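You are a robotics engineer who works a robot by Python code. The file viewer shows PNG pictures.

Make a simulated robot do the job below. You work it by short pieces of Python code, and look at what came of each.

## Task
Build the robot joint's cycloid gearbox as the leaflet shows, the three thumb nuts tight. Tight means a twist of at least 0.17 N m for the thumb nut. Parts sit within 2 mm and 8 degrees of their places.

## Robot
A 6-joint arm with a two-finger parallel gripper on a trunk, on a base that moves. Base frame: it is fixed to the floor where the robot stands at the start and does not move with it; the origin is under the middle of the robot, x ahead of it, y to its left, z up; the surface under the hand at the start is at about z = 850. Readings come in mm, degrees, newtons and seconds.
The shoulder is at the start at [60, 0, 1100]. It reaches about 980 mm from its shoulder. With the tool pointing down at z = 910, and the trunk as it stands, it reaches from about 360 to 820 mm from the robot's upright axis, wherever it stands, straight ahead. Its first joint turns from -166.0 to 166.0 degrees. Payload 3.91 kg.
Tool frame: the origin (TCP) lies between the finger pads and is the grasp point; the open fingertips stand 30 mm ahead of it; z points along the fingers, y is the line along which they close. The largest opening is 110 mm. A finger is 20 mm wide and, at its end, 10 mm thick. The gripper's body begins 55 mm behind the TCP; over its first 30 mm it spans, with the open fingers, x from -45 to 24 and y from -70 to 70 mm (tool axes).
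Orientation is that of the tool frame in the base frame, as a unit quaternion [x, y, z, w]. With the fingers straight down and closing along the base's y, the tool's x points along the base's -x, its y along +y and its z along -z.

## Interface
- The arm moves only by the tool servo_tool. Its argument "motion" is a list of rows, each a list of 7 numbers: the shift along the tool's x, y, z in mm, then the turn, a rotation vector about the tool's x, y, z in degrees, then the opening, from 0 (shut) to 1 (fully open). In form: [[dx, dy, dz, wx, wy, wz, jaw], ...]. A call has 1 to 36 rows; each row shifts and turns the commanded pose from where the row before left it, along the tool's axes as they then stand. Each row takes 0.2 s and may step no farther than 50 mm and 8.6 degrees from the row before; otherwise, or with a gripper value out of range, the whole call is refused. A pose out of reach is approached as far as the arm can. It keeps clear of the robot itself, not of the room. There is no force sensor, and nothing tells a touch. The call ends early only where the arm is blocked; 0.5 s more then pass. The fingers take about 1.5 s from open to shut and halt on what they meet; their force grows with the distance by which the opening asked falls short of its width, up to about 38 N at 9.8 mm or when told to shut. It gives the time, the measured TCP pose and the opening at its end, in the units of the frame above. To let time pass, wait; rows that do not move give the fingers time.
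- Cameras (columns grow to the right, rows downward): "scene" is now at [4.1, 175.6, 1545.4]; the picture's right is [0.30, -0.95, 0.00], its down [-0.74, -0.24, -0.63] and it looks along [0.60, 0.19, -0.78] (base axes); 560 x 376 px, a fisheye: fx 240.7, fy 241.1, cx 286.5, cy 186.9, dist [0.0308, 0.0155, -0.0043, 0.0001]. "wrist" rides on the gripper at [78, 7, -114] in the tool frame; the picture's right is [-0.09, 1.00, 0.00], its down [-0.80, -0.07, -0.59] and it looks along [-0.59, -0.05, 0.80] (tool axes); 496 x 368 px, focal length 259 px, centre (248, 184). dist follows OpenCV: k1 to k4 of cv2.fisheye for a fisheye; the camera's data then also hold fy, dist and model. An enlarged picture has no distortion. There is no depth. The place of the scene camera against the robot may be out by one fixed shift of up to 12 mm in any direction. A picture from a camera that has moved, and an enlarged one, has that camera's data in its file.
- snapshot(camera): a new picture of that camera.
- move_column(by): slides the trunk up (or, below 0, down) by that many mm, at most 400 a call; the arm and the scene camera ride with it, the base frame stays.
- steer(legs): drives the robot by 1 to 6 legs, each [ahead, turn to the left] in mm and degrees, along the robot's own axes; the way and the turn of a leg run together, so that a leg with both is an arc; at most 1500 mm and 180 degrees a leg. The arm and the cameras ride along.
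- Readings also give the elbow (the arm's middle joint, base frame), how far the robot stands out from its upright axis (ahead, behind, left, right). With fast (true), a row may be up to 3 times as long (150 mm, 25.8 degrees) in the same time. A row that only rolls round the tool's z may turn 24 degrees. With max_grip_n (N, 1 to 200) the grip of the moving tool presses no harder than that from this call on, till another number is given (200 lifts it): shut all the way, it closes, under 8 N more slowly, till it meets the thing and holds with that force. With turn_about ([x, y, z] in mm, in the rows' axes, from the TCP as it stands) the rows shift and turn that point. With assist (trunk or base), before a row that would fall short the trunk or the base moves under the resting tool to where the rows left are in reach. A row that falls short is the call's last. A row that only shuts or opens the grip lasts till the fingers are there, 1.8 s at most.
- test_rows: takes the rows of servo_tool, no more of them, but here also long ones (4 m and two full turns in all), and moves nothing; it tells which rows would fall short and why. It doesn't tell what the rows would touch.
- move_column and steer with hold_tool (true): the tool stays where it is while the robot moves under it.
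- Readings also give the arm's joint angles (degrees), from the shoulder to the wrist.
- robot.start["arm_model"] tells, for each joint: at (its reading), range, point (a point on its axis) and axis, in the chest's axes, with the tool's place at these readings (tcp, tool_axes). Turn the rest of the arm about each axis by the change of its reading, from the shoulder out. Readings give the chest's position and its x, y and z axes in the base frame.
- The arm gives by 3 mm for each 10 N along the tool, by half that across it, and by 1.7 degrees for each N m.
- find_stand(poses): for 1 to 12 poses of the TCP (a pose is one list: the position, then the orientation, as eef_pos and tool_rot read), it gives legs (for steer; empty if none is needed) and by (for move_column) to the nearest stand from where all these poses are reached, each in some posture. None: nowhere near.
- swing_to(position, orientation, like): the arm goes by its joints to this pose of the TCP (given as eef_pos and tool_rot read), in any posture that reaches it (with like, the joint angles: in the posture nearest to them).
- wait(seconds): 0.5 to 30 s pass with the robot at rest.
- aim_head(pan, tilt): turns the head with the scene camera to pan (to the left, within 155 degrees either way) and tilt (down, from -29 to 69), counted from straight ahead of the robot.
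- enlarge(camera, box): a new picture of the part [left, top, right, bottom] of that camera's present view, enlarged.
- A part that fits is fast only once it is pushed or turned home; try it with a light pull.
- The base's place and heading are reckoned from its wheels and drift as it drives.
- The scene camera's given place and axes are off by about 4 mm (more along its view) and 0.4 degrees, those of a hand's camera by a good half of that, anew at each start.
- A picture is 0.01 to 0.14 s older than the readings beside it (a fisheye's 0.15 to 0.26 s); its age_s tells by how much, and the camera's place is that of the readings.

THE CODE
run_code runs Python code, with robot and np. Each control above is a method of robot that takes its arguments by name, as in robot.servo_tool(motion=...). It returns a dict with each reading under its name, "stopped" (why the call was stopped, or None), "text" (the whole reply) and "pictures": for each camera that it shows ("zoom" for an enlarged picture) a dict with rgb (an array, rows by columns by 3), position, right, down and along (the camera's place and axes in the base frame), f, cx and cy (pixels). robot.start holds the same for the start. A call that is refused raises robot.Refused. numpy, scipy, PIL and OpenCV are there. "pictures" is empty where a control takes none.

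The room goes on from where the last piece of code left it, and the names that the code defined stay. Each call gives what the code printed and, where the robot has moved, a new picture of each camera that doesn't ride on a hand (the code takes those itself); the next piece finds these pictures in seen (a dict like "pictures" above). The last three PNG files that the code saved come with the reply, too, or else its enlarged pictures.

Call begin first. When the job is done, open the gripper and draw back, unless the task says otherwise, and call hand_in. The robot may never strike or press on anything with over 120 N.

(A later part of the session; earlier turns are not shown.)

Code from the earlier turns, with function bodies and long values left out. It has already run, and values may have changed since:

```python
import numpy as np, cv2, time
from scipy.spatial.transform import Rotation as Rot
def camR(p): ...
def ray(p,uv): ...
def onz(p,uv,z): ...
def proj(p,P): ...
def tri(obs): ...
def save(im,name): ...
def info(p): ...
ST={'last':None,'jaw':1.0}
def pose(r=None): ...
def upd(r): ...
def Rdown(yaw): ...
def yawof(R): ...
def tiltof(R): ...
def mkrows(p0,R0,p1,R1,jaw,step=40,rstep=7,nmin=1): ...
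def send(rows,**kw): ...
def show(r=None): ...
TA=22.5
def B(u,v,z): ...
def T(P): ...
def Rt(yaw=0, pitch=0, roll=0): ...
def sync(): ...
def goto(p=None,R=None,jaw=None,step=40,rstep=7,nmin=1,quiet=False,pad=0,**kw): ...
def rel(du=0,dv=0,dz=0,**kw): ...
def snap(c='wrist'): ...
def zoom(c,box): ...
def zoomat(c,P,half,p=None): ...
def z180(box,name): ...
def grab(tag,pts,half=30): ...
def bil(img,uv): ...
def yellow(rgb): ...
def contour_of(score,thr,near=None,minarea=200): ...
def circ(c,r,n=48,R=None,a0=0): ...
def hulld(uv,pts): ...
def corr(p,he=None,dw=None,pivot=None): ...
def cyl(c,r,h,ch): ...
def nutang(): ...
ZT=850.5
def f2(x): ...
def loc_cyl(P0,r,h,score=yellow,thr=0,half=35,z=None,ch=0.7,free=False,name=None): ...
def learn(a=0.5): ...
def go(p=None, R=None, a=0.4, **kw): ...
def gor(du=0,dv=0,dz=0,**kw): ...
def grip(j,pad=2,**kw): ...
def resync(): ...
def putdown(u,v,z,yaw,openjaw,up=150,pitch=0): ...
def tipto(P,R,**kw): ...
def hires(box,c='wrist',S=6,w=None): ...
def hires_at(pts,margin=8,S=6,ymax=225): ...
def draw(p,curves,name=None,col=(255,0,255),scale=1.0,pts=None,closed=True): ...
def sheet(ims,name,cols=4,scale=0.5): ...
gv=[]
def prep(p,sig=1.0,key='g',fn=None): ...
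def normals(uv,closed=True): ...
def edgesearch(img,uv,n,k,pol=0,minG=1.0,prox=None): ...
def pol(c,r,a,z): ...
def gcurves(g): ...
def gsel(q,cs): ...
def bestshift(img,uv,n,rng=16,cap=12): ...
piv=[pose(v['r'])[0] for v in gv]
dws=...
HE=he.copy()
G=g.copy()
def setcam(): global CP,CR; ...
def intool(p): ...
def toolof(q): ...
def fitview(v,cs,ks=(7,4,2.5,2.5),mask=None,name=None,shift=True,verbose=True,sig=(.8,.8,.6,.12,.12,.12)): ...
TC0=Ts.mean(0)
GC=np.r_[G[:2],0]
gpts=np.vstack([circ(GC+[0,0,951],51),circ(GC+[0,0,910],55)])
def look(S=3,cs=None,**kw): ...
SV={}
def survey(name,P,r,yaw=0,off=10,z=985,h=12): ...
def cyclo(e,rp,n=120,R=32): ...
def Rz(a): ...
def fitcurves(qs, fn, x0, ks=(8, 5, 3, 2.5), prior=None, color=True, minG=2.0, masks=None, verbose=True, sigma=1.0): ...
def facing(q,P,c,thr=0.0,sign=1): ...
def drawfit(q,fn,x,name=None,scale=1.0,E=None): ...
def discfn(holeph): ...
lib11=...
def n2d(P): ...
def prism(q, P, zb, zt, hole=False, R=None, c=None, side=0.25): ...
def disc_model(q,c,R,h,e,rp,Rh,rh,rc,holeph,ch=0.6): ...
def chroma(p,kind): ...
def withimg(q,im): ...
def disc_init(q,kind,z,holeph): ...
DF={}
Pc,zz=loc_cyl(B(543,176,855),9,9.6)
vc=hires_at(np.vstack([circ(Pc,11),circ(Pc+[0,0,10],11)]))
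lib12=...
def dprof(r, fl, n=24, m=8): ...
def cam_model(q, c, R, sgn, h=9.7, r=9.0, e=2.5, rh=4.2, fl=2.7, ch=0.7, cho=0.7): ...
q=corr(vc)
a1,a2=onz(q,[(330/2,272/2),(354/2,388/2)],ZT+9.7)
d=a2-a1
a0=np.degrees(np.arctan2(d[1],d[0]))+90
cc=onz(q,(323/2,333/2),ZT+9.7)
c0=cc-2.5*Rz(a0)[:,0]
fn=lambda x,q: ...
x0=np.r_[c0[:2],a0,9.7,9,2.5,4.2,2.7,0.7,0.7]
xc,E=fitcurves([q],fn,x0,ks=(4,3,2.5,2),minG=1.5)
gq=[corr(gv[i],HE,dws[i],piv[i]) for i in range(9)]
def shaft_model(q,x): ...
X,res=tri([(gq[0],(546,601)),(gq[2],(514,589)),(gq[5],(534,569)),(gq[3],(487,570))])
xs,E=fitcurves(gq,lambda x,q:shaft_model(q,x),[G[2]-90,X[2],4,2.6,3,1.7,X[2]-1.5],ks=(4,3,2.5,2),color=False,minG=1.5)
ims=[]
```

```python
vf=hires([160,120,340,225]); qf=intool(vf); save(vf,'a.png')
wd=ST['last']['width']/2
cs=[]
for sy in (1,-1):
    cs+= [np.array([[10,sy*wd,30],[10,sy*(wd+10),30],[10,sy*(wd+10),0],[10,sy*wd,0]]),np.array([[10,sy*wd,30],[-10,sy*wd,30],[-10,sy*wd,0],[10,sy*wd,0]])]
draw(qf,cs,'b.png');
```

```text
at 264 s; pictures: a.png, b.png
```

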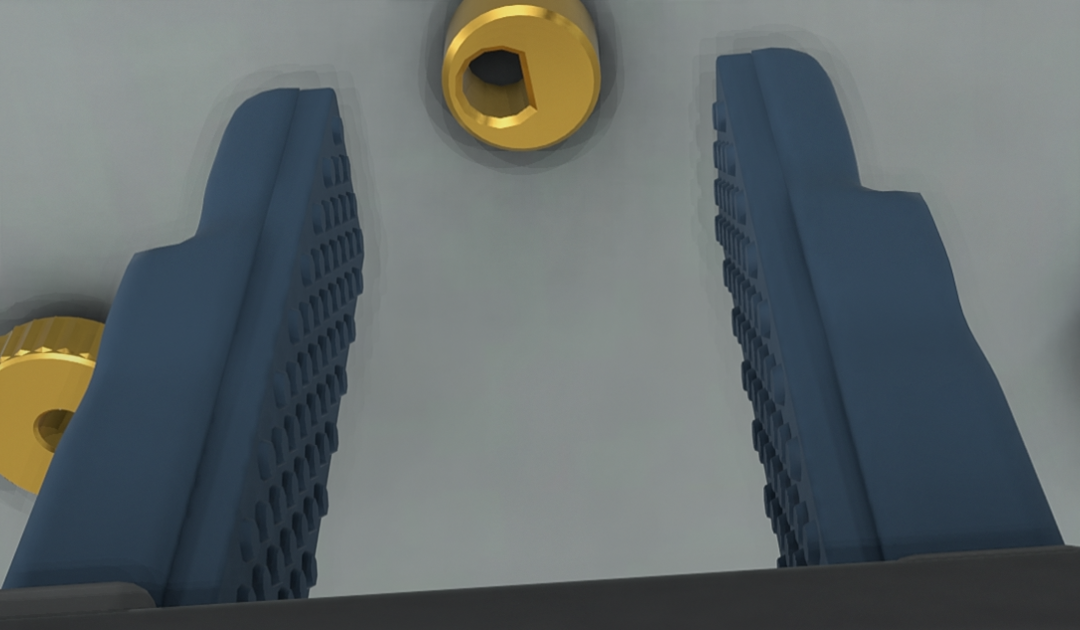

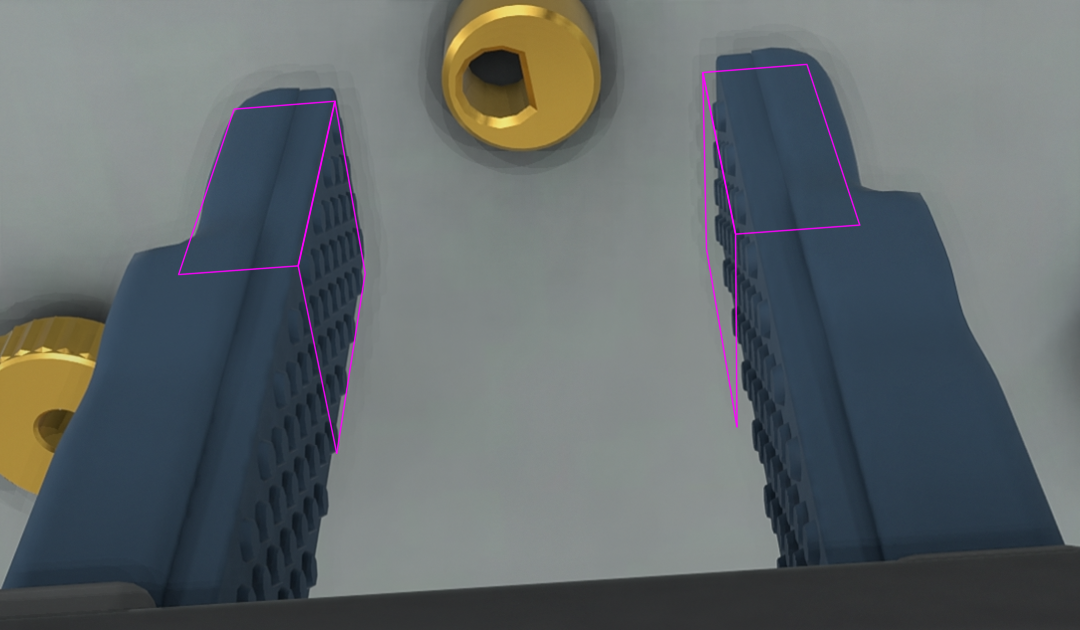

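```python
go(B(535,175,1030),a=0,jaw=1); go(GC+[0,0,1030],Rt(0),a=0); go(GC+[0,0,1000],Rt(0),a=0,step=10)
rq=[]
def roll(deg,step=20,**kw):
    n=int(np.ceil(abs(deg)/step)); rows=[[0,0,0,0,0,-deg/n,float(ST['jaw'])]]*n+[[0,0,0,0,0,0,float(ST['jaw'])]]
    r=send(rows,**kw); D=Rot.from_euler('z',-deg,degrees=True).as_matrix(); ST['cR']=ST['cR']@D; ST['wR']=ST['wR']@D; return r
for d in [0,60,60,-180,-60,-30,150]:
    if d: roll(d)
    print(ST['last']['joint angles']); rq.append(look(S=3))
A=[];b=[]
for q_ in rq:
    A.append(np.c_[q_['tR'][:2,:2],-np.eye(2)]); b.append(-(q_['tp']+q_['tR'][:,2]*30)[:2])
A=np.vstack(A); b=np.concatenate(b); sol_=np.linalg.lstsq(A,b,rcond=None)[0]; print('axis at tip level in tool xy',sol_[:2],'res',(A@sol_-b).reshape(-1,2))
A=np.vstack([np.c_[q_['tR'][:2,:2],-np.eye(2)] for q_ in rq]); b=np.concatenate([-q_['tR'][:2,2] for q_ in rq]); sol2_=np.linalg.lstsq(A,b,rcond=None)[0]; print('axis dir in tool (deg)',np.degrees(sol2_[:2]),'world tilt',np.degrees(T(np.r_[sol2_[2:],0])))
```

```text
at [ 535.7   173.83 1029.8 ] err [ 0.7  -1.17 -0.2 ] rerr [-0.07  0.25  0.23] w 109.8
at [ 551.71  446.89 1028.8 ] err [ 0.11  2.48 -1.2 ] rerr [-0.45  0.09  0.23] w 109.8
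at [553.53 445.27 999.9 ] err [ 1.93  0.86 -0.1 ] rerr [-0.16  0.38  0.23] w 109.8
[1.9, 19.4, 0.0, 120.9, -0.2, 40.0, -3.7]
true [552.98 445.56 998.97] yaw 0.15 tilt [-0.32 -0.15] | true-cmd [ 1.38  1.15 -1.03] true-read [-0.55  0.29 -0.93] inl 418/509
[2.0, 19.3, 0.0, 120.8, 0.1, 40.1, -64.1]
true [553.09 446.89 999.88] yaw 60.31 tilt [-0.19  0.07] | true-cmd [ 1.48  2.48 -0.12] true-read [0.31 2.39 0.68] inl 417/500
[1.8, 19.2, 0.0, 120.9, -0.3, 40.1, -123.6]
true [ 551.79  447.72 1000.24] yaw 120.26 tilt [-0.23 -0.15] | true-cmd [0.18 3.31 0.24] true-read [-0.53  3.03  0.74] inl 379/498
[1.9, 19.1, 0.0, 121.1, 0.0, 39.8, 56.6]
true [ 551.2   445.35 1000.19] yaw -60.12 tilt [ 0.01 -0.01] | true-cmd [-0.4   0.94  0.19] true-read [-0.22  0.73 -0.21] inl 391/508
[1.9, 19.3, 0.0, 120.9, 0.0, 39.9, 116.7]
true [550.83 446.11 999.4 ] yaw -120.19 tilt [-0.18 -0.01] | true-cmd [-0.78  1.7  -0.6 ] true-read [-1.3   1.88 -0.9 ] inl 372/499
[2.0, 19.3, 0.0, 121.0, 0.2, 39.9, 146.3]
true [550.24 446.54 999.44] yaw -150.12 tilt [-0.2   0.19] | true-cmd [-1.37  2.13 -0.56] true-read [-1.35  2.31 -0.76] inl 400/503
[1.9, 19.1, 0.0, 121.3, 0.1, 39.4, -3.9]
true [552.34 446.05 999.37] yaw 0.23 tilt [0.17 0.01] | true-cmd [ 0.74  1.64 -0.63] true-read [ 0.64  1.54 -0.83] inl 392/504
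axis at tip level in tool xy [0.97 0.77] res [[ 0.31 -0.14]
 [ 0.22  0.04]
 [-0.07 -0.14]
 [-0.23 -0.02]
 [ 0.24  0.16]
 [-0.21 -0.14]
 [-0.27  0.24]]
axis dir in tool (deg) [ 0.02 -0.  ] world tilt [-0.14 -0.01  0.  ]
at 276 s; pictures: scene, 691_zoom.png, 694_zoom.png, 695_zoom.png
```

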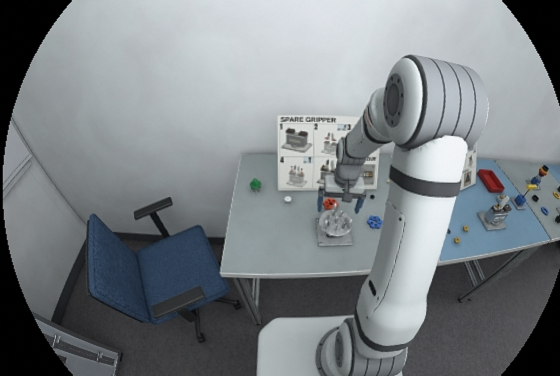

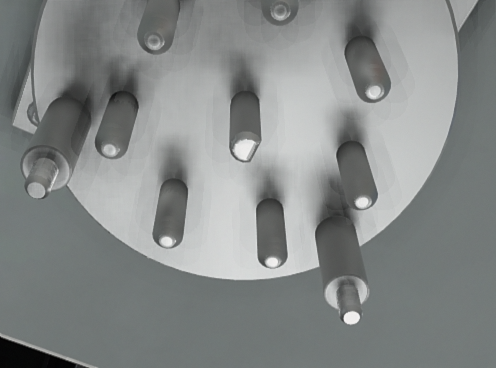

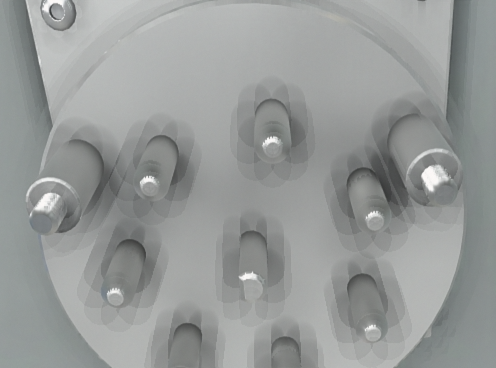

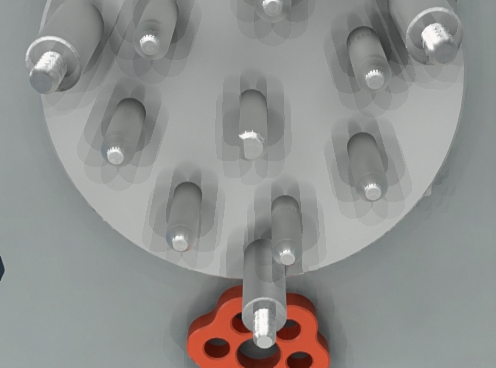

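```python
R0=Rot.from_rotvec(TC0[3:]).as_matrix()
CPt=CP-np.r_[sol_[:2],0]
TC0[:3]=[77.7,6.8,-114.05]; HE[:3]=R0.T@(CPt-TC0[:3]); setcam(); print(CP,HE)
ST['cp']=ST['cp']+B(0.4,1.3,-0.3)
CAMP=dict(h=9.9,r=8.87,e=2.48,rh=4.17,fl=2.8,ch=0.8,cho=0.77)
def fitcam_table(v,c0,a0,sgn,name=None,P=None,color=True,minG=1.5):
    P=P or CAMP; q=corr(v); fn=lambda x,q:cam_model(q,np.r_[x[:2],ZT],Rz(x[2]),sgn,**P)
    cs=fn(np.r_[c0[:2],a0],q); uv=[proj(q,c[0]) for c in cs]; n=np.vstack([normals(u,len(c)<3) for u,c in zip(uv,cs)]); m=np.concatenate([np.ones(len(c[0]),bool) if c[1] is None else c[1] for c in cs])
    sh=bestshift(prep(q),np.vstack(uv)[m],n[m],30); c1=onz(q,proj(q,np.r_[c0[:2],ZT+9])+sh,ZT+9)
    x,E=fitcurves([q],fn,np.r_[c1[:2],a0],ks=(5,3,2.5,2),minG=minG,color=color)
    if name: drawfit(q,fn,x,name,2)
    hole=np.r_[x[:2],ZT]; cen=hole+sgn*P['e']*Rz(x[2])[:,0]; tp,tR=toolof(q)
    print('hole',T(hole),'ang',x[2]-TA,'centre in tool',tR.T@(cen-tp))
    return hole,x[2],cen,tR.T@(cen-tp)
hole=np.r_[xc[:2],ZT]; ac=xc[2]; cen=hole+2.48*Rz(ac)[:,0]
gy=ac-TA-180
go(GC+[0,0,1030],Rt(0),a=0); go(cen+[0,0,170],Rt(gy),a=0,jaw=0.3); go(cen+[0,0,70],a=0); go(cen+[0,0,50],a=0,step=10)
v=hires_at(np.vstack([circ(cen,12),circ(cen+[0,0,10],12)]))
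hole,ac,cen,ct=fitcam_table(v,hole,ac,1,'a.png')
```

```text
[  75.9     6.18 -108.5 ] [-0.46 -1.82  5.56 -0.24 -0.02 -0.13]
at [ 550.43  443.52 1031.1 ] err [-1.18 -0.89  1.1 ] rerr [ 0.09 -0.13  0.1 ] w 109.8
at [ 531.8   175.66 1019.4 ] err [ 0.08 -1.13 -1.1 ] rerr [ 0.    0.   -0.09] w 54.1
at [532.75 176.89 921.2 ] err [1.03 0.1  0.7 ] rerr [ 0.02  0.16 -0.09] w 32.2
at [532.34 175.65 900.4 ] err [ 0.62 -1.14 -0.1 ] rerr [ 0.05  0.32 -0.09] w 32.2
fit inl 139/155 sd [0.03 0.03 0.94]
hole [534.02 175.37 850.5 ] ang 96.46901080084868 centre in tool [-0.16  2.15 48.72]
at 283 s; pictures: scene, a.png
```

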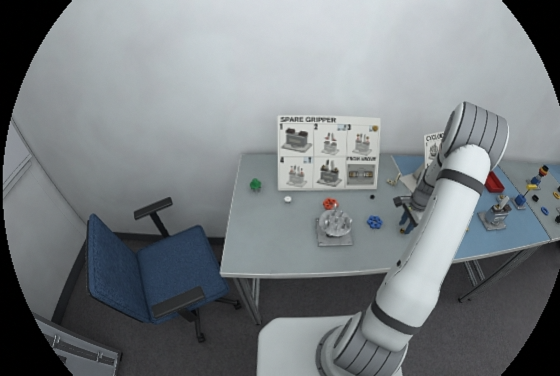

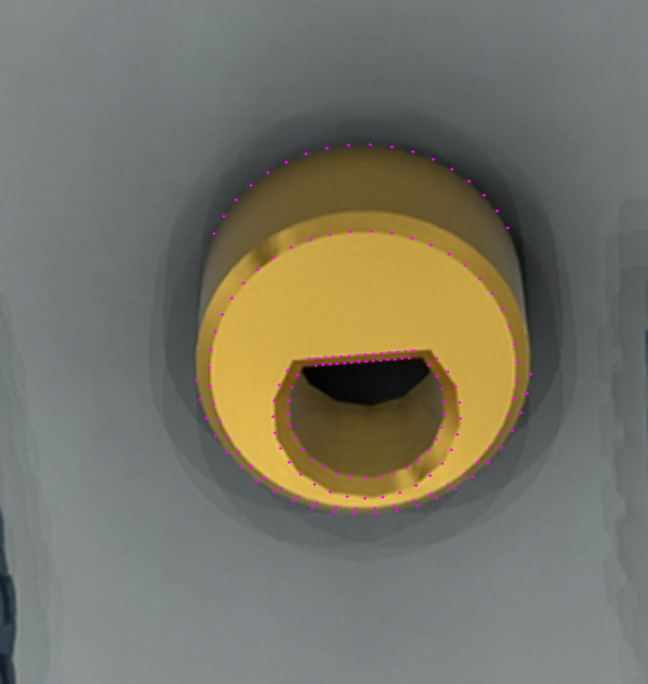

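```python
def got(dx=0,dy=0,dz=0,**kw):
    kw.setdefault('a',0); return go(ST['wp']+ST['wR']@np.array([dx,dy,dz],float),**kw)
got(-0.5,2.1,5); got(0,0,12.7,step=5)
def fitcam_hand(sgn,x0,name=None,P=None,zsig=0.5,tsig=2.0,v=None,minG=1.5,maskfing=None,shift=True):
    # x: hole position at underside in tool frame, turn about tool z, tilts
    P=P or CAMP; v=v or hires([222,122,278,180]); q=intool(v)
    def RR(x): return Rot.from_rotvec(np.radians([x[4],x[5],0])).as_matrix()@Rz(x[3])@np.diag([1.,-1,-1])
    fn=lambda x,q:cam_model(q,x[:3],RR(x),sgn,**P)
    x0=np.array(x0,float)
    if shift:
        cs=fn(x0,q); uv=[proj(q,c[0]) for c in cs]; n=np.vstack([normals(u,len(c)<3) for u,c in zip(uv,cs)]); m=np.concatenate([np.ones(len(c[0]),bool) if c[1] is None else c[1] for c in cs])
        sh=bestshift(prep(q),np.vstack(uv)[m],n[m],25); x0[:2]=onz(q,proj(q,x0[:3])+sh,x0[2])[:2]
    x,E=fitcurves([q],fn,x0,ks=(5,3,2.5,2),minG=minG,prior=lambda x:np.r_[(x[2]-x0[2])/zsig,x[4:]/tsig])
    if name: drawfit(q,fn,x,name,2)
    print('in hand',x); return x,RR(x),v
x,_,v=fitcam_hand(1,[-2.5,0,32.3,0,0,0],'a.png',zsig=2,tsig=0.2)
grip(0,max_grip_n=30)
x,_,v=fitcam_hand(1,np.r_[x[0],0,x[2:]],zsig=2,tsig=0.2)
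gor(dz=25,a=0,step=8)
xh,Rh,v=fitcam_hand(1,x,'b.png',zsig=1)
```

```text
at [535.02 175.84 895.5 ] err [ 1.15 -0.69  0.  ] rerr [ 0.02  0.16 -0.09] w 32.2
at [534.65 174.7  882.3 ] err [ 0.79 -1.83 -0.5 ] rerr [ 0.02  0.16 -0.09] w 32.2
fit inl 156/162 sd [0.16 0.04 0.26 0.79 0.19 0.18]
in hand [-2.36  1.04 32.87 -0.08 -0.03 -0.05]
width 16.6
fit inl 151/156 sd [0.16 0.04 0.27 0.81 0.19 0.18]
in hand [-2.31  0.   33.64 -0.32 -0.03 -0.04]
at [534.04 175.06 908.  ] err [ 0.18 -1.47  0.2 ] rerr [ 0.05  0.32 -0.09] w 16.6
fit inl 155/159 sd [0.17 0.09 0.26 0.84 0.5  0.36]
in hand [-2.35  0.04 33.71 -0.37 -0.24 -0.18]
at 287 s; pictures: scene, a.png, b.png
```

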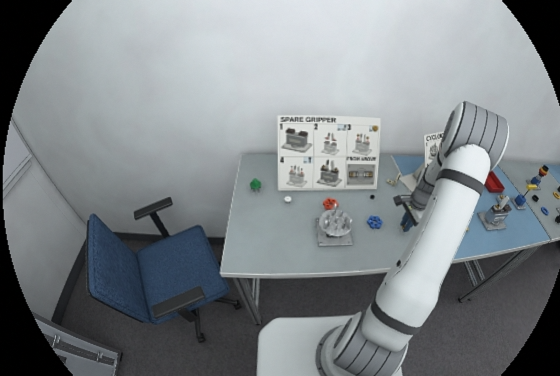

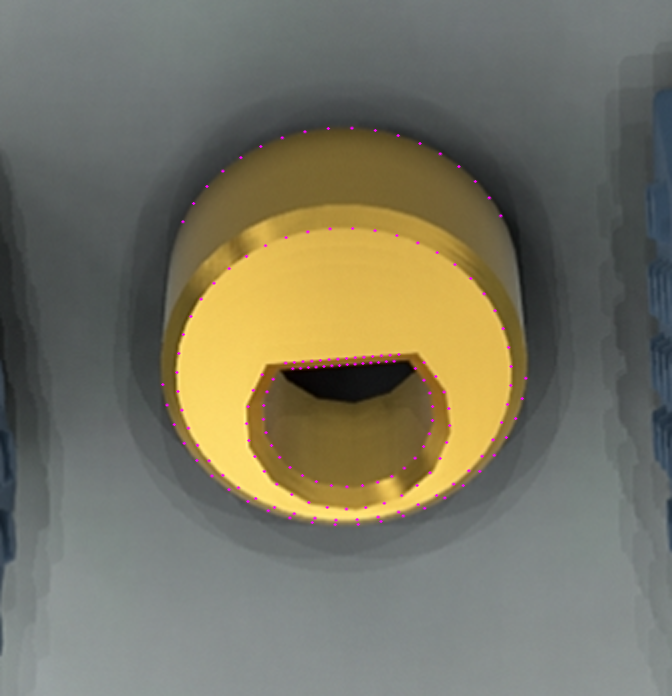

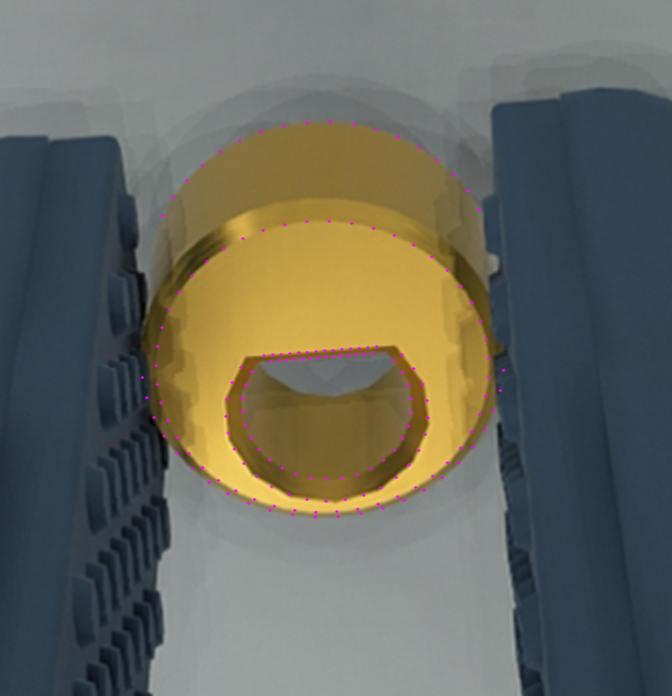

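```python
lib13=r'''
def occl(v,extra=None,dil=5):
    f=cv2.GaussianBlur(v['rgb'].astype(np.float32),(0,0),1.5); s=f.sum(2)+30
    sat=300*(f.max(2)-f.min(2))/s
    m=(sat>22)|(f.mean(2)<62)
    if extra is not None: m|=extra
    k=int(max(3,dil*v['f']/259.3/3)); return cv2.dilate(m.astype(np.uint8),np.ones((k,k),np.uint8))>0
def look(S=4,cs=None,name=None,**kw):
    v=hires_at(gpts,margin=2,S=S,ymax=215); return fitview(v,cs or gcurves(G),mask=occl(v),name=name,**kw)
def align(ph,Pt,Rw,tol=0.3,ztol=0.8,n=6,S=4,gain=0.85,rtol=0.35,cs=None):
    # bring tool-frame point ph to world point Pt with tool orientation Rw, by the camera
    for i in range(n):
        q=look(S,verbose=False,cs=cs); e=Pt-(q['tp']+q['tR']@ph); er=np.degrees(Rot.from_matrix(Rw@q['tR'].T).as_rotvec())
        print('  miss',T(e),'rot',T(er),'inl %d/%d'%(q['inl'],q['n']))
        if q['inl']<0.35*q['n'] or np.linalg.norm(e)>8: print('BAD FIT'); return q,e,False
        if np.hypot(*e[:2])<tol and abs(e[2])<ztol and abs(er[2])<rtol and np.hypot(*er[:2])<0.6: return q,e,True
        if i==n-1: break
        d=e*gain
        if abs(e[2])<0.5*ztol: d[2]=0
        rv=er*gain*np.array([np.hypot(*er[:2])>0.45]*2+[abs(er[2])>0.5*rtol])
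        D=Rot.from_rotvec(np.radians(rv)).as_matrix(); Rn=D@ST['wR']
        go(ST['wp']+d+ST['wR']@ph-Rn@ph,Rn,a=0,quiet=True,nmin=2)
    return q,e,False
'''
open('lib13.py','w').write(lib13); exec(lib13)
Z0=G[11]; AF=G[2]-90
ph=np.array([-2.1,0.03,33.2]); 
yawT=AF-TA+180+xh[3]; print(yawT)
Rw=Rt(yawT); print('flat dir',np.degrees(np.arctan2(*(Rw@Rh)[1::-1,0]))-TA)
gor(dz=130,a=0); go(np.r_[G[:2],1035],Rt(0),a=0)
Pt=np.r_[G[:2],937.4+18]; go(Pt-Rw@ph+[0,0,30],Rw,a=0); go(Pt-Rw@ph,Rw,a=0,step=10)
q,e,ok=align(ph,Pt,Rw,tol=0.5); draw(q,[c for _,c in gcurves(G)],'a.png');
```

```text
89.08146203334026
flat dir -90.54756222580406
at [ 534.8   177.67 1037.3 ] err [ 0.94  1.14 -0.5 ] rerr [0.05 0.32 0.  ] w 16.6
at [ 551.42  444.09 1035.3 ] err [-0.19 -0.32  0.3 ] rerr [-0.07  0.25  0.23] w 16.6
at [ 552.61  441.21 1018.4 ] err [ 1.01 -1.1  -0.2 ] rerr [-0.16  0.03 -0.14] w 16.6
at [551.71 443.75 989.2 ] err [0.11 1.44 0.6 ] rerr [-0.16  0.03 -0.23] w 16.6
  miss [ 0.78 -0.8  -0.29] rot [ 0.2  -0.02  0.19] inl 296/366
  miss [-0.2   0.23 -0.23] rot [ 0.18 -0.01 -0.28] inl 292/363
at 296 s; pictures: scene, a.png
```

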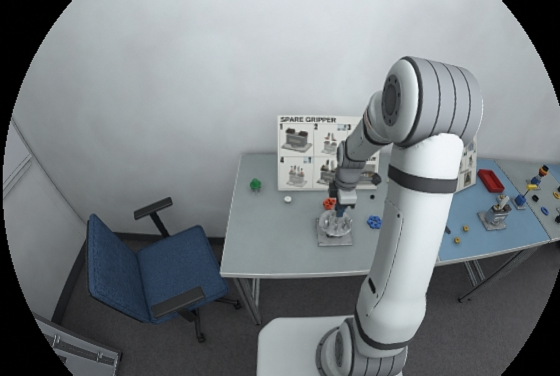

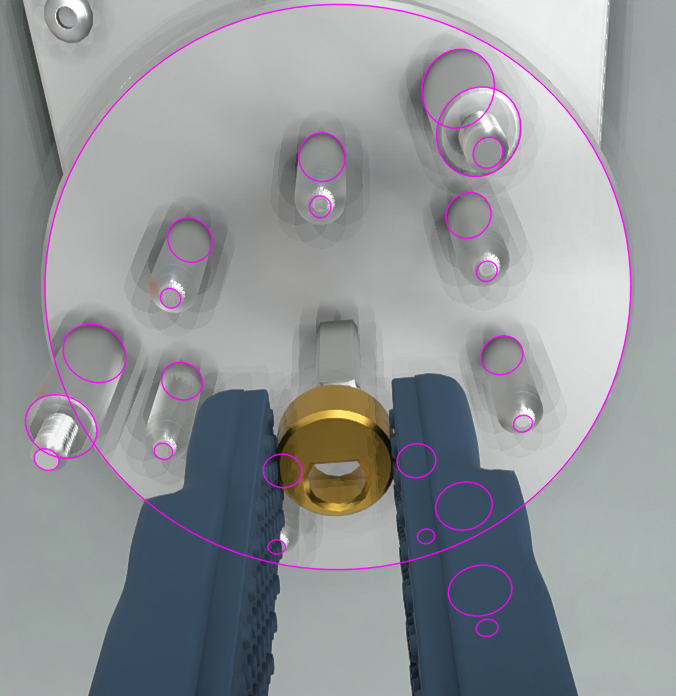

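```python
gor(dz=-16,a=0,step=4)
Pt=np.r_[G[:2],937.4+2]
q,e,ok=align(ph,Pt,Rw,tol=0.35)
def feed(ph,axis_xy,steps,maxlag=1.8,S=3,step=1.5,cs=None,q0=None):
    q=q0 or look(S,verbose=False,cs=cs); off=q['tp'][2]-ST['wp'][2]
    for dz in steps:
        gor(dz=-dz,a=0,step=step,quiet=True)
        q=look(S,verbose=False,cs=cs); P=q['tp']+q['tR']@ph; lag=q['tp'][2]-ST['wp'][2]-off
        print('  part z %.2f'%P[2],'off',T(np.r_[P[:2]-axis_xy,0])[:2],'lag %.2f'%lag,'yaw %.2f'%((yawof(q['tR'])-TA+180)%360-180),'tilt',np.degrees(T(q['tR'][:,2]))[:2],'w',ST['last']['width'],'inl %d/%d'%(q['inl'],q['n']))
        if lag>maxlag or ST['last'].get('stopped'): return q,False
    return q,True
if ok:
    q,ok=feed(ph,G[:2],[3,2,2,3],q0=q)
    x,_,v=fitcam_hand(1,xh,'b.png',zsig=1)
```

```text
at [552.35 441.1  972.2 ] err [ 0.08 -0.52 -0.4 ] rerr [-0.16  0.03  0.18] w 16.6
  miss [0.03 0.3  0.2 ] rot [ 0.19 -0.02 -0.27] inl 293/357
  part z 937.61 off [ 0.05 -0.5 ] lag 1.41 yaw 89.35 tilt [ 0.04 -0.21] w 16.6 inl 296/361
  part z 934.05 off [ 0.58 -0.09] lag -0.14 yaw 89.23 tilt [-0.14 -0.37] w 16.6 inl 186/357
  part z 933.04 off [ 0.05 -0.84] lag 0.84 yaw 89.36 tilt [-0.06 -0.32] w 16.6 inl 289/356
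  part z 929.74 off [ 0.03 -0.83] lag 0.54 yaw 89.34 tilt [-0.09 -0.31] w 16.6 inl 287/357
fit inl 136/152 sd [0.18 0.09 0.27 0.93 0.5  0.36]
in hand [-2.32  0.04 33.72 -0.21 -0.31  0.02]
at 300 s; pictures: scene, b.png
```

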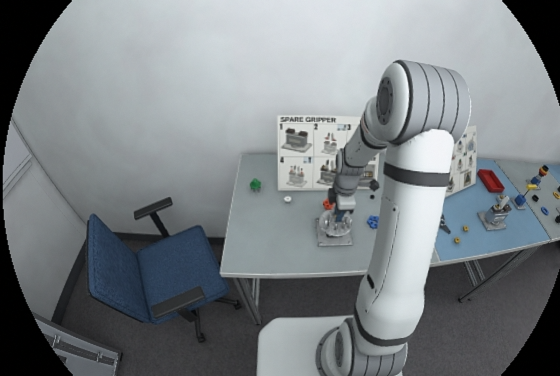

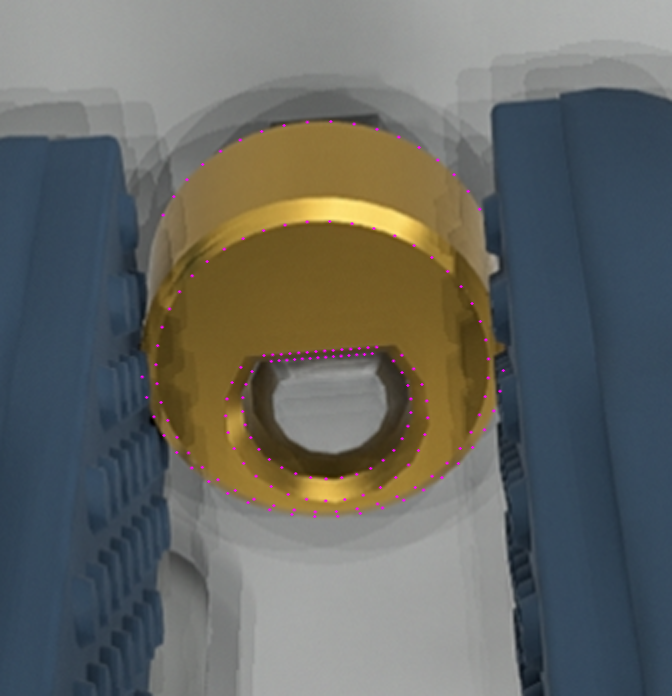

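```python
ph=np.array([-2.6,0.03,34.0])
q,ok=feed(ph,G[:2],[5,5,5,2,1.5,1.5,1.5],maxlag=2.2,S=4)
x,_,v=fitcam_hand(1,xh,'b.png',zsig=1); draw(q,[c for _,c in gcurves(G)],'a.png');
```

```text
part z 924.48 off [ 0.05 -0.34] lag 0.55 yaw 89.34 tilt [-0.04 -0.33] w 16.6 inl 292/359
  part z 919.80 off [ 0.05 -0.33] lag 0.87 yaw 89.33 tilt [-0.08 -0.31] w 16.6 inl 271/357
  part z 915.05 off [ 0.05 -0.32] lag 1.11 yaw 89.34 tilt [-0.08 -0.31] w 16.6 inl 273/359
  part z 912.57 off [ 0.07 -0.33] lag 0.64 yaw 89.33 tilt [-0.09 -0.33] w 16.6 inl 269/348
  part z 911.54 off [ 0.06 -0.32] lag 1.11 yaw 89.33 tilt [-0.07 -0.32] w 16.6 inl 274/353
  part z 910.87 off [ 0.06 -0.32] lag 1.94 yaw 89.33 tilt [-0.04 -0.32] w 16.6 inl 273/351
  part z 910.86 off [ 0.06 -0.32] lag 3.43 yaw 89.34 tilt [ 0.04 -0.29] w 16.6 inl 262/351
fit inl 123/129 sd [0.18 0.1  0.3  0.93 0.53 0.41]
in hand [-2.46  0.02 33.83 -0.28 -0.22 -0.44]
at 305 s; pictures: scene, b.png, a.png
```

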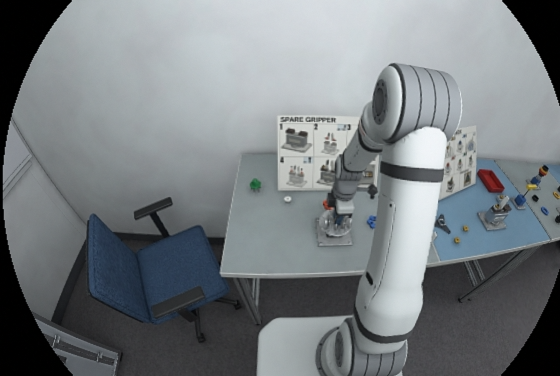

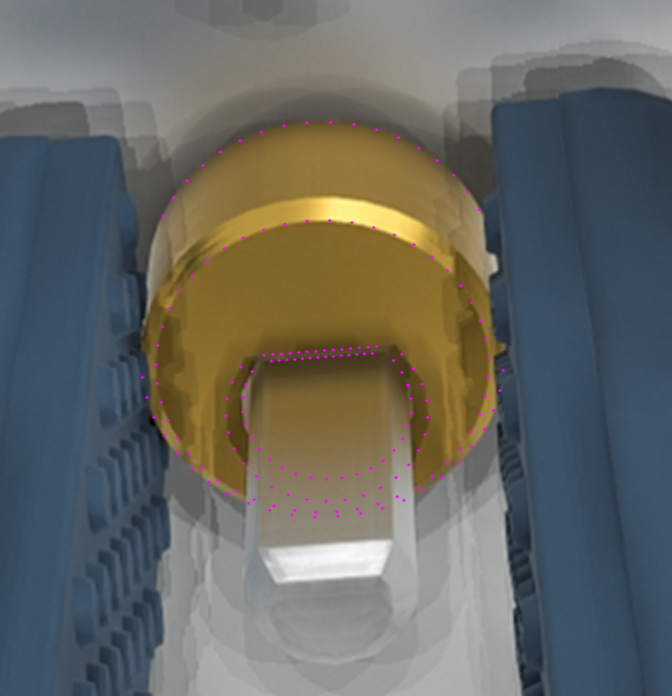

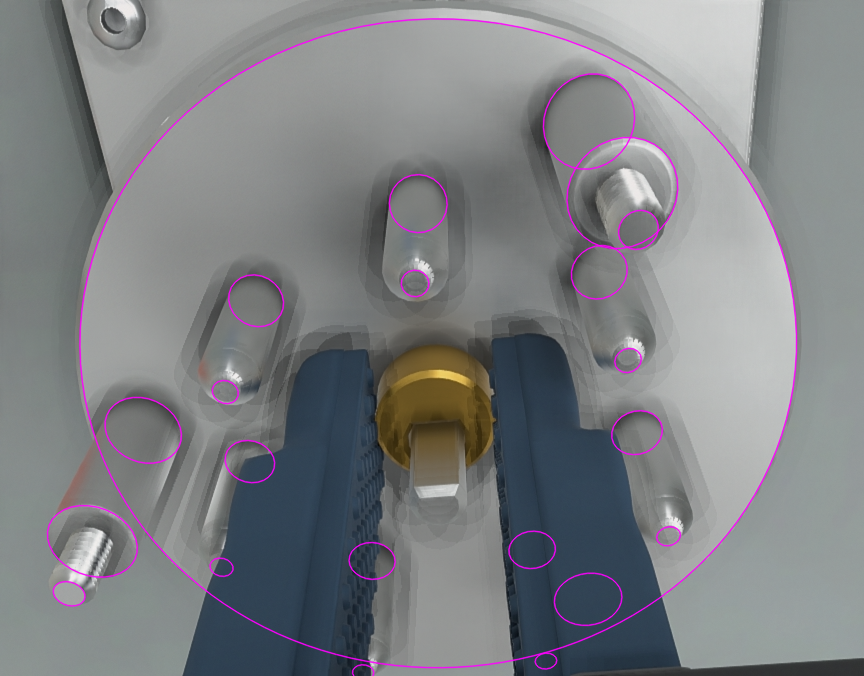

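```python
gor(dz=2,a=0)
grip(22.5/110)
gor(dz=10,a=0,step=4); gor(dz=35,a=0,step=10)
grip(0.7)
qa=look(S=6,name='a.png')
go(GC+[0,0,995],Rt(0),a=0); qb=look(S=6)
def camfit_world(qs,sgn,z0,free=True):
    def fn(x,q):
        cs=cam_model(q,np.r_[x[:3]],Rz(x[3]),sgn,h=x[4],r=x[5],e=2.48,rh=4.17,fl=2.8,ch=0.8,cho=0.77)[:3]
        out=[]
        for P,m in cs:
            # hide what the shaft covers
            sh=proj(q,np.vstack([circ(np.r_[G[:2],z0+9],4.6,16),circ(np.r_[G[:2],937.4],4.6,16)])); vis=hulld(sh,proj(q,P))>0
            out.append((P,vis if m is None else m&vis))
        return out
    x,E=fitcurves(qs,fn,np.r_[G[:2],z0,AF,9.9,8.9],ks=(8,5,3,2.5),prior=lambda x:[(x[3]-AF)/1.5],minG=1.5)
    print('axis off',T(np.r_[x[:2]-G[:2],0]),'bottom-Z0 %.2f'%(x[2]-Z0),'h,r',x[4:]); return x,fn
x,fn=camfit_world([qa,qb],1,Z0)
ims=[]
for q_ in (qa,qb):
    uv=proj(q_,np.r_[G[:2],918]); im=drawfit(q_,fn,x,scale=2); u,v=(uv*2).astype(int); ims.append(im[v-260:v+300,u-240:u+240])
sheet(ims,'b.png',2,1)
```

```text
at [552.87 440.02 945.1 ] err [ 0.6  -1.61  2.  ] rerr [-0.25 -0.03  0.18] w 16.6
width 22.7
at [553.02 441.69 953.9 ] err [0.75 0.06 0.8 ] rerr [0.25 0.03 0.11] w 22.7
at [553.05 440.7  988.6 ] err [ 0.78 -0.92  0.5 ] rerr [0.25 0.03 0.11] w 22.7
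width 77.2
true [551.29 442.64 988.55] yaw 89.37 tilt [-0.01  0.16] | true-cmd [-0.97  1.02  0.45] true-read [-1.38  1.79 -0.25] inl 348/458
at [551.12 443.88 994.7 ] err [-0.49 -0.52 -0.3 ] rerr [-0.04 -0.22  0.1 ] w 77.2
true [550.28 445.53 995.06] yaw -0.05 tilt [ 0.12 -0.08] | true-cmd [-1.33  1.12  0.06] true-read [-0.84  1.65  0.36] inl 370/482
fit inl 123/129 sd [0.07 0.04 0.16 1.5  0.17 0.02]
axis off [0.17 0.22 0.  ] bottom-Z0 -0.15 h,r [10.16  8.95]
at 314 s; pictures: scene, a.png, b.png
```

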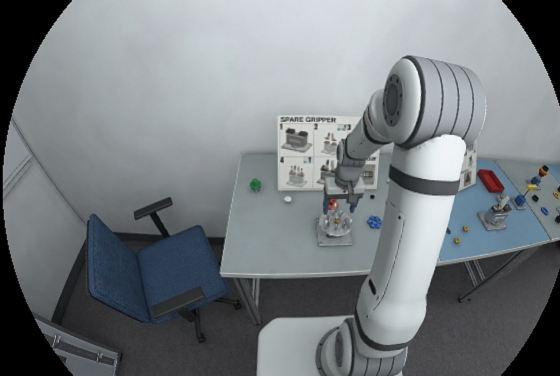

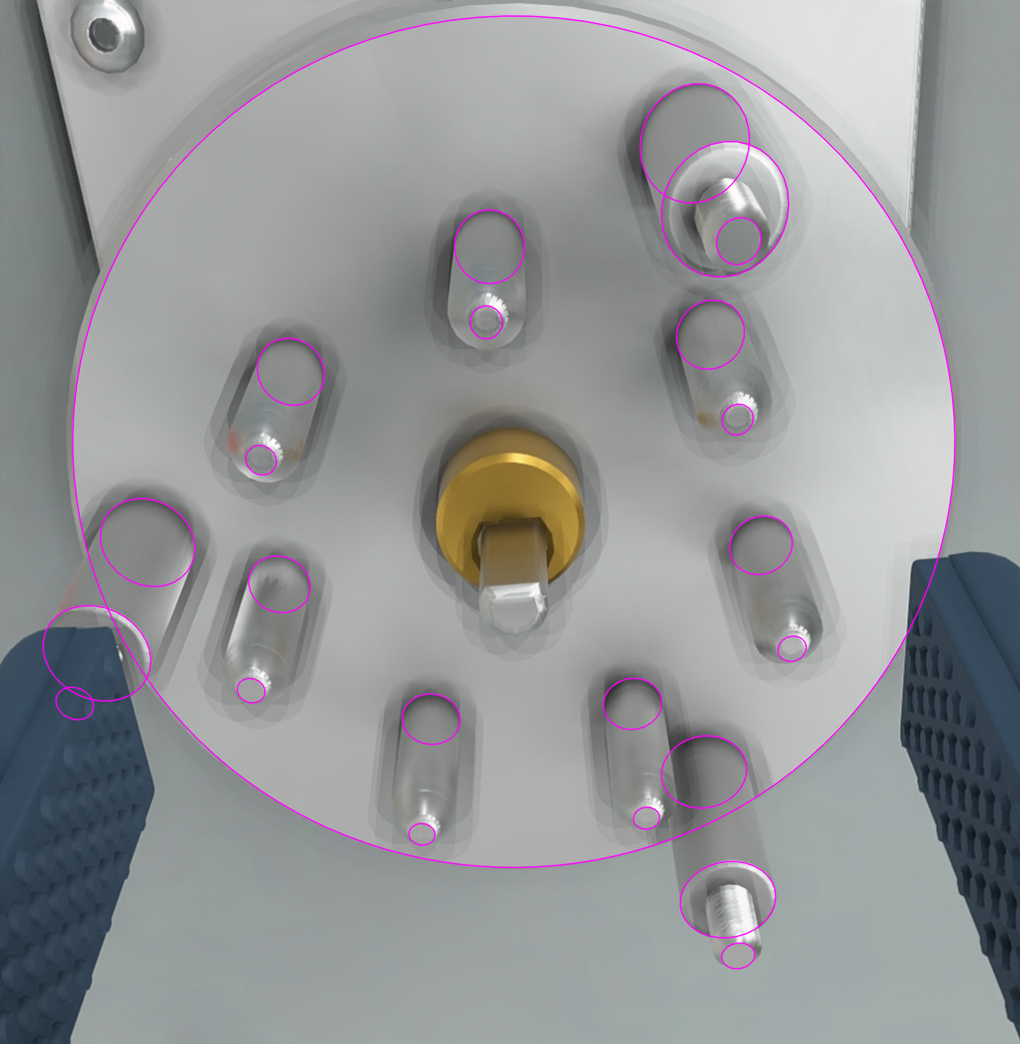

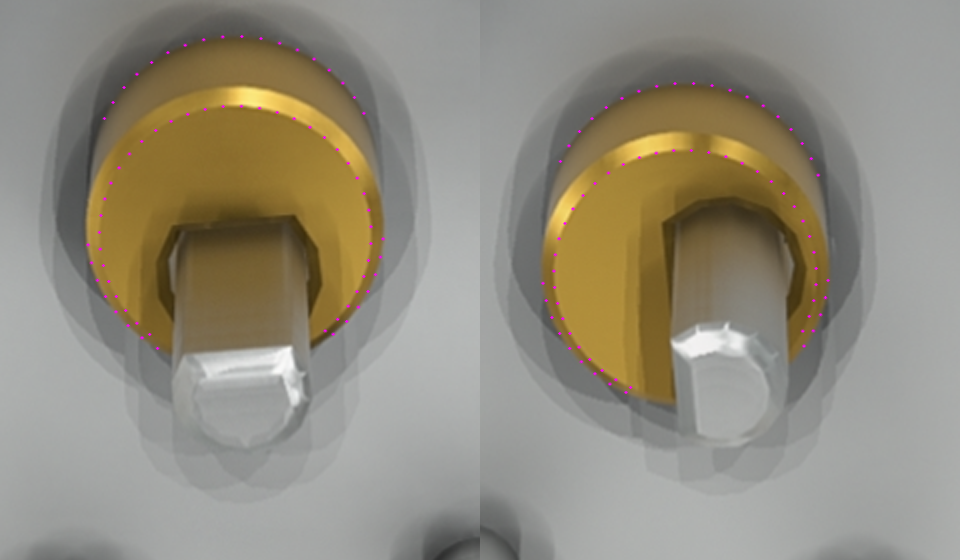

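```python
go(GC+[0,0,1030],Rt(0),a=0); go(B(500,300,1000),Rt(0),a=0)
FT=[]
for j in (1.0,0.2):
    grip(j,pad=4); w=snap(); wd=ST['last']['width']/2
    for sy in (1,-1):
        uv=proj(intool(w),np.array([10,sy*(wd+3),30])); z=zoom('wrist',[uv[0]-16,uv[1]-12,uv[0]+16,uv[1]+12]); FT.append((sy,wd,intool(z)))
sheet([draw(z,[np.array([[10,sy*wd,30],[10,sy*(wd+10),30],[10,sy*(wd+10),20],[10,sy*wd,20]])]) for sy,wd,z in FT],'a.png',2,1)
```

```text
at [ 553.03  443.53 1030.2 ] err [ 1.42 -0.88  0.2 ] rerr [ 0.09 -0.13  0.23] w 77.2
at [ 500.18  298.19 1000.2 ] err [ 0.18 -1.81  0.2 ] rerr [ 0.07 -0.25  0.23] w 77.2
width 109.9
width 22.0
at 321 s; pictures: scene, a.png
```

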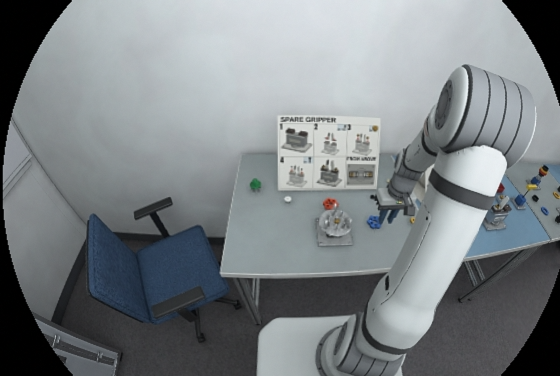

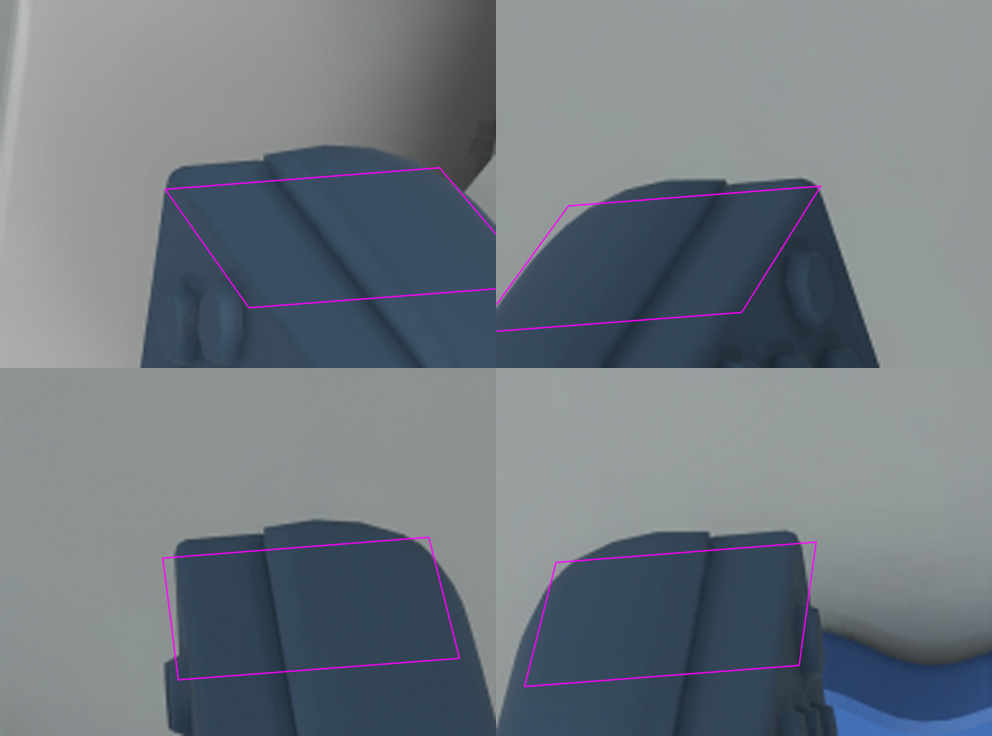

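```python
pts=[(263,155),(726-496,180),(264,528-368),(709-496,532-368)]
for a,b in ((0,2),(1,3)):
    ob=[]
    for k in (a,b):
        sy,wd,z=FT[k]; z=dict(z); z['position']=z['position']-np.array([0,sy*wd,0]); ob.append((z,pts[k]))
    print(tri(ob))
```

```text
(array([10.36,  3.93, 31.28]), array([0.08, 0.08]))
(array([ 9.96, -4.21, 31.44]), array([0.09, 0.09]))
at 321 s; pictures: none, as the robot has not moved
```

```python
TIP=31.4
def both(P,r,h,yaw,tcp,S=5):
    go(tcp,Rt(yaw),a=0,quiet=True,jaw=1)
    vg=hires_at(gpts,margin=2,S=S,ymax=215); qg=fitview(vg,gcurves(G),mask=occl(vg))
    v=hires_at(np.vstack([circ(np.r_[P[:2],848],r),circ(np.r_[P[:2],848+h],r)]),margin=4,ymax=215)
    for k in ('position','right','down','along'): v[k]=qg[k]
    return v
Pblue=np.r_[DF['blue',1][:2],850]; Pred=np.r_[DF['red',0][:2],850]
go(B(560,360,1050),Rt(0),a=0,jaw=1)
vb=[both(Pblue,33,10,0,B(560,365,1040)),both(Pblue,33,10,-90,B(570,370,1060)),both(Pblue,33,10,90,B(570,400,1060))]
vr=[both(Pred,33,10,90,B(610,440,1040)),both(Pred,33,10,-90,B(610,440,1040))]
sheet(vb+vr,'a.png',3,0.7)
```

```text
at [ 561.16  359.95 1050.6 ] err [ 1.16 -0.05  0.6 ] rerr [0.02 0.11 0.34] w 100.8
true [ 560.39  365.53 1040.28] yaw 0.19 tilt [-0.13  0.03] | true-cmd [0.39 0.53 0.28] true-read [-1.17  1.74 -1.42] inl 371/443
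true [ 569.66  371.09 1059.41] yaw -89.96 tilt [-0.24  0.15] | true-cmd [-0.34  1.09 -0.59] true-read [-0.41  2.17  0.01] inl 149/211
true [ 570.03  400.62 1058.94] yaw 89.93 tilt [ 0.04 -0.08] | true-cmd [ 0.03  0.62 -1.06] true-read [-0.56  1.71 -0.96] inl 402/492
Traceback (most recent call last):
  File "code58", line 11, in <module>
    vb=[both(Pblue,33,10,0,B(560,365,1040)),both(Pblue,33,10,-90,B(570,370,1060)),both(Pblue,33,10,90,B(570,400,1060))]
                                                                                  ~~~~^^^^^^^^^^^^^^^^^^^^^^^^^^^^^^^^
  File "code58", line 6, in both
    v=hires_at(np.vstack([circ(np.r_[P[:2],848],r),circ(np.r_[P[:2],848+h],r)]),margin=4,ymax=215)
ValueError: negative dimensions are not allowed
at 331 s; pictures: scene, 875_zoom.png, 876_zoom.png, 877_zoom.png
```

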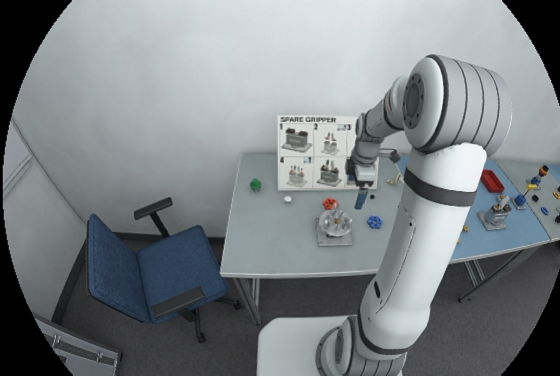

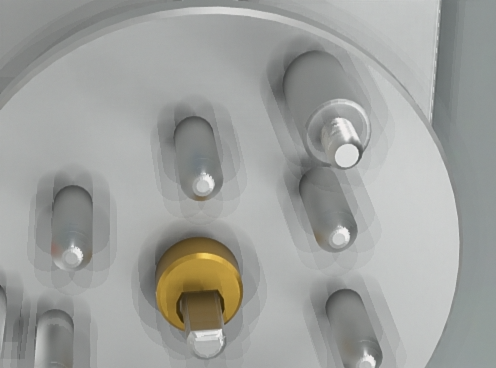

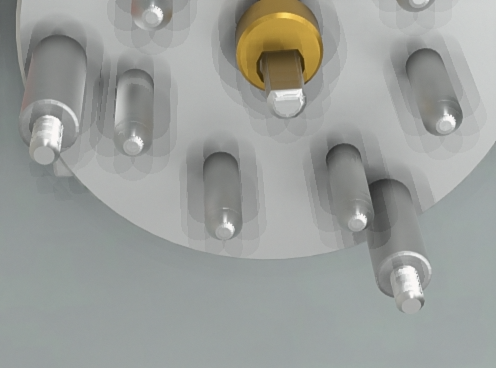

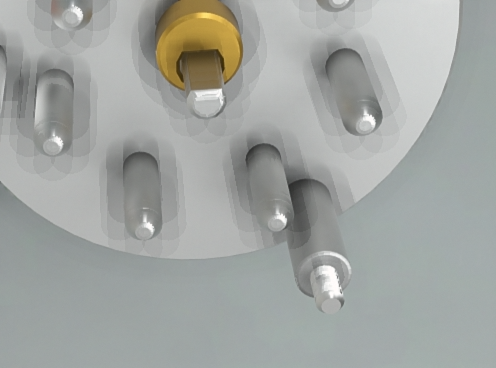

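```python
def both(P,r,h,yaw,tcp,S=5):
    go(tcp,Rt(yaw),a=0,quiet=True,jaw=0.05,pad=4)
    vg=hires_at(gpts,margin=2,S=S,ymax=215); qg=fitview(vg,gcurves(G),mask=occl(vg))
    v=hires_at(np.vstack([circ(np.r_[P[:2],848],r),circ(np.r_[P[:2],848+h],r)]),margin=4,ymax=215)
    for k in ('position','right','down','along'): v[k]=qg[k]
    return v
vr=[both(Pred,33,10,90,B(622,440,1010))]
go(B(622,440,1020),Rt(0),a=0,quiet=True)
vr.append(both(Pred,33,10,-90,B(622,440,1010)))
go(B(622,440,1020),Rt(0),a=0,quiet=True)
def lin(p,kind):
    f=p['rgb'].astype(np.float32)
    return {'blue':f[...,2]-f[...,0],'red':f[...,0]-f[...,1],'green':f[...,1]-f[...,0],'brass':f[...,0]-f[...,2]}[kind]
qs=[withimg(v,lin(v,'red')) for v in vr]
fn=lambda x,q:disc_model(q,np.r_[x[:2],x[9]],Rz(x[2]),x[3],x[4],x[5],x[6],x[7],x[8],30)
x0=np.r_[DF['red',0],847.5]; x0[3]=8.5
x,E=fitcurves(qs,fn,x0,color=False,ks=(14,8,4,2.5,2.5)); print(T(np.r_[x[:2],0]),x[2]-TA,x[3:]); xr=x
sheet([drawfit(q,fn,x,scale=1.3) for q in qs],'a.png',2,1)
```

```text
true [ 622.48  441.11 1008.9 ] yaw 90.18 tilt [-0.12 -0.02] | true-cmd [ 0.48  1.11 -1.1 ] true-read [-1.25  1.97  0.5 ] inl 371/497
true [ 621.72  441.24 1010.04] yaw -89.85 tilt [-0.1   0.18] | true-cmd [-0.28  1.24  0.04] true-read [-0.3   1.28 -0.46] inl 286/411
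fit inl 491/491 sd [0.02 0.02 0.07 0.25 0.03 0.04 0.03 0.04 0.05 0.15]
[679.25 435.75   0.  ] -76.47371156689564 [  9.46   2.47   4.33  17.49   5.34   9.19 848.18]
at 343 s; pictures: scene, a.png
```

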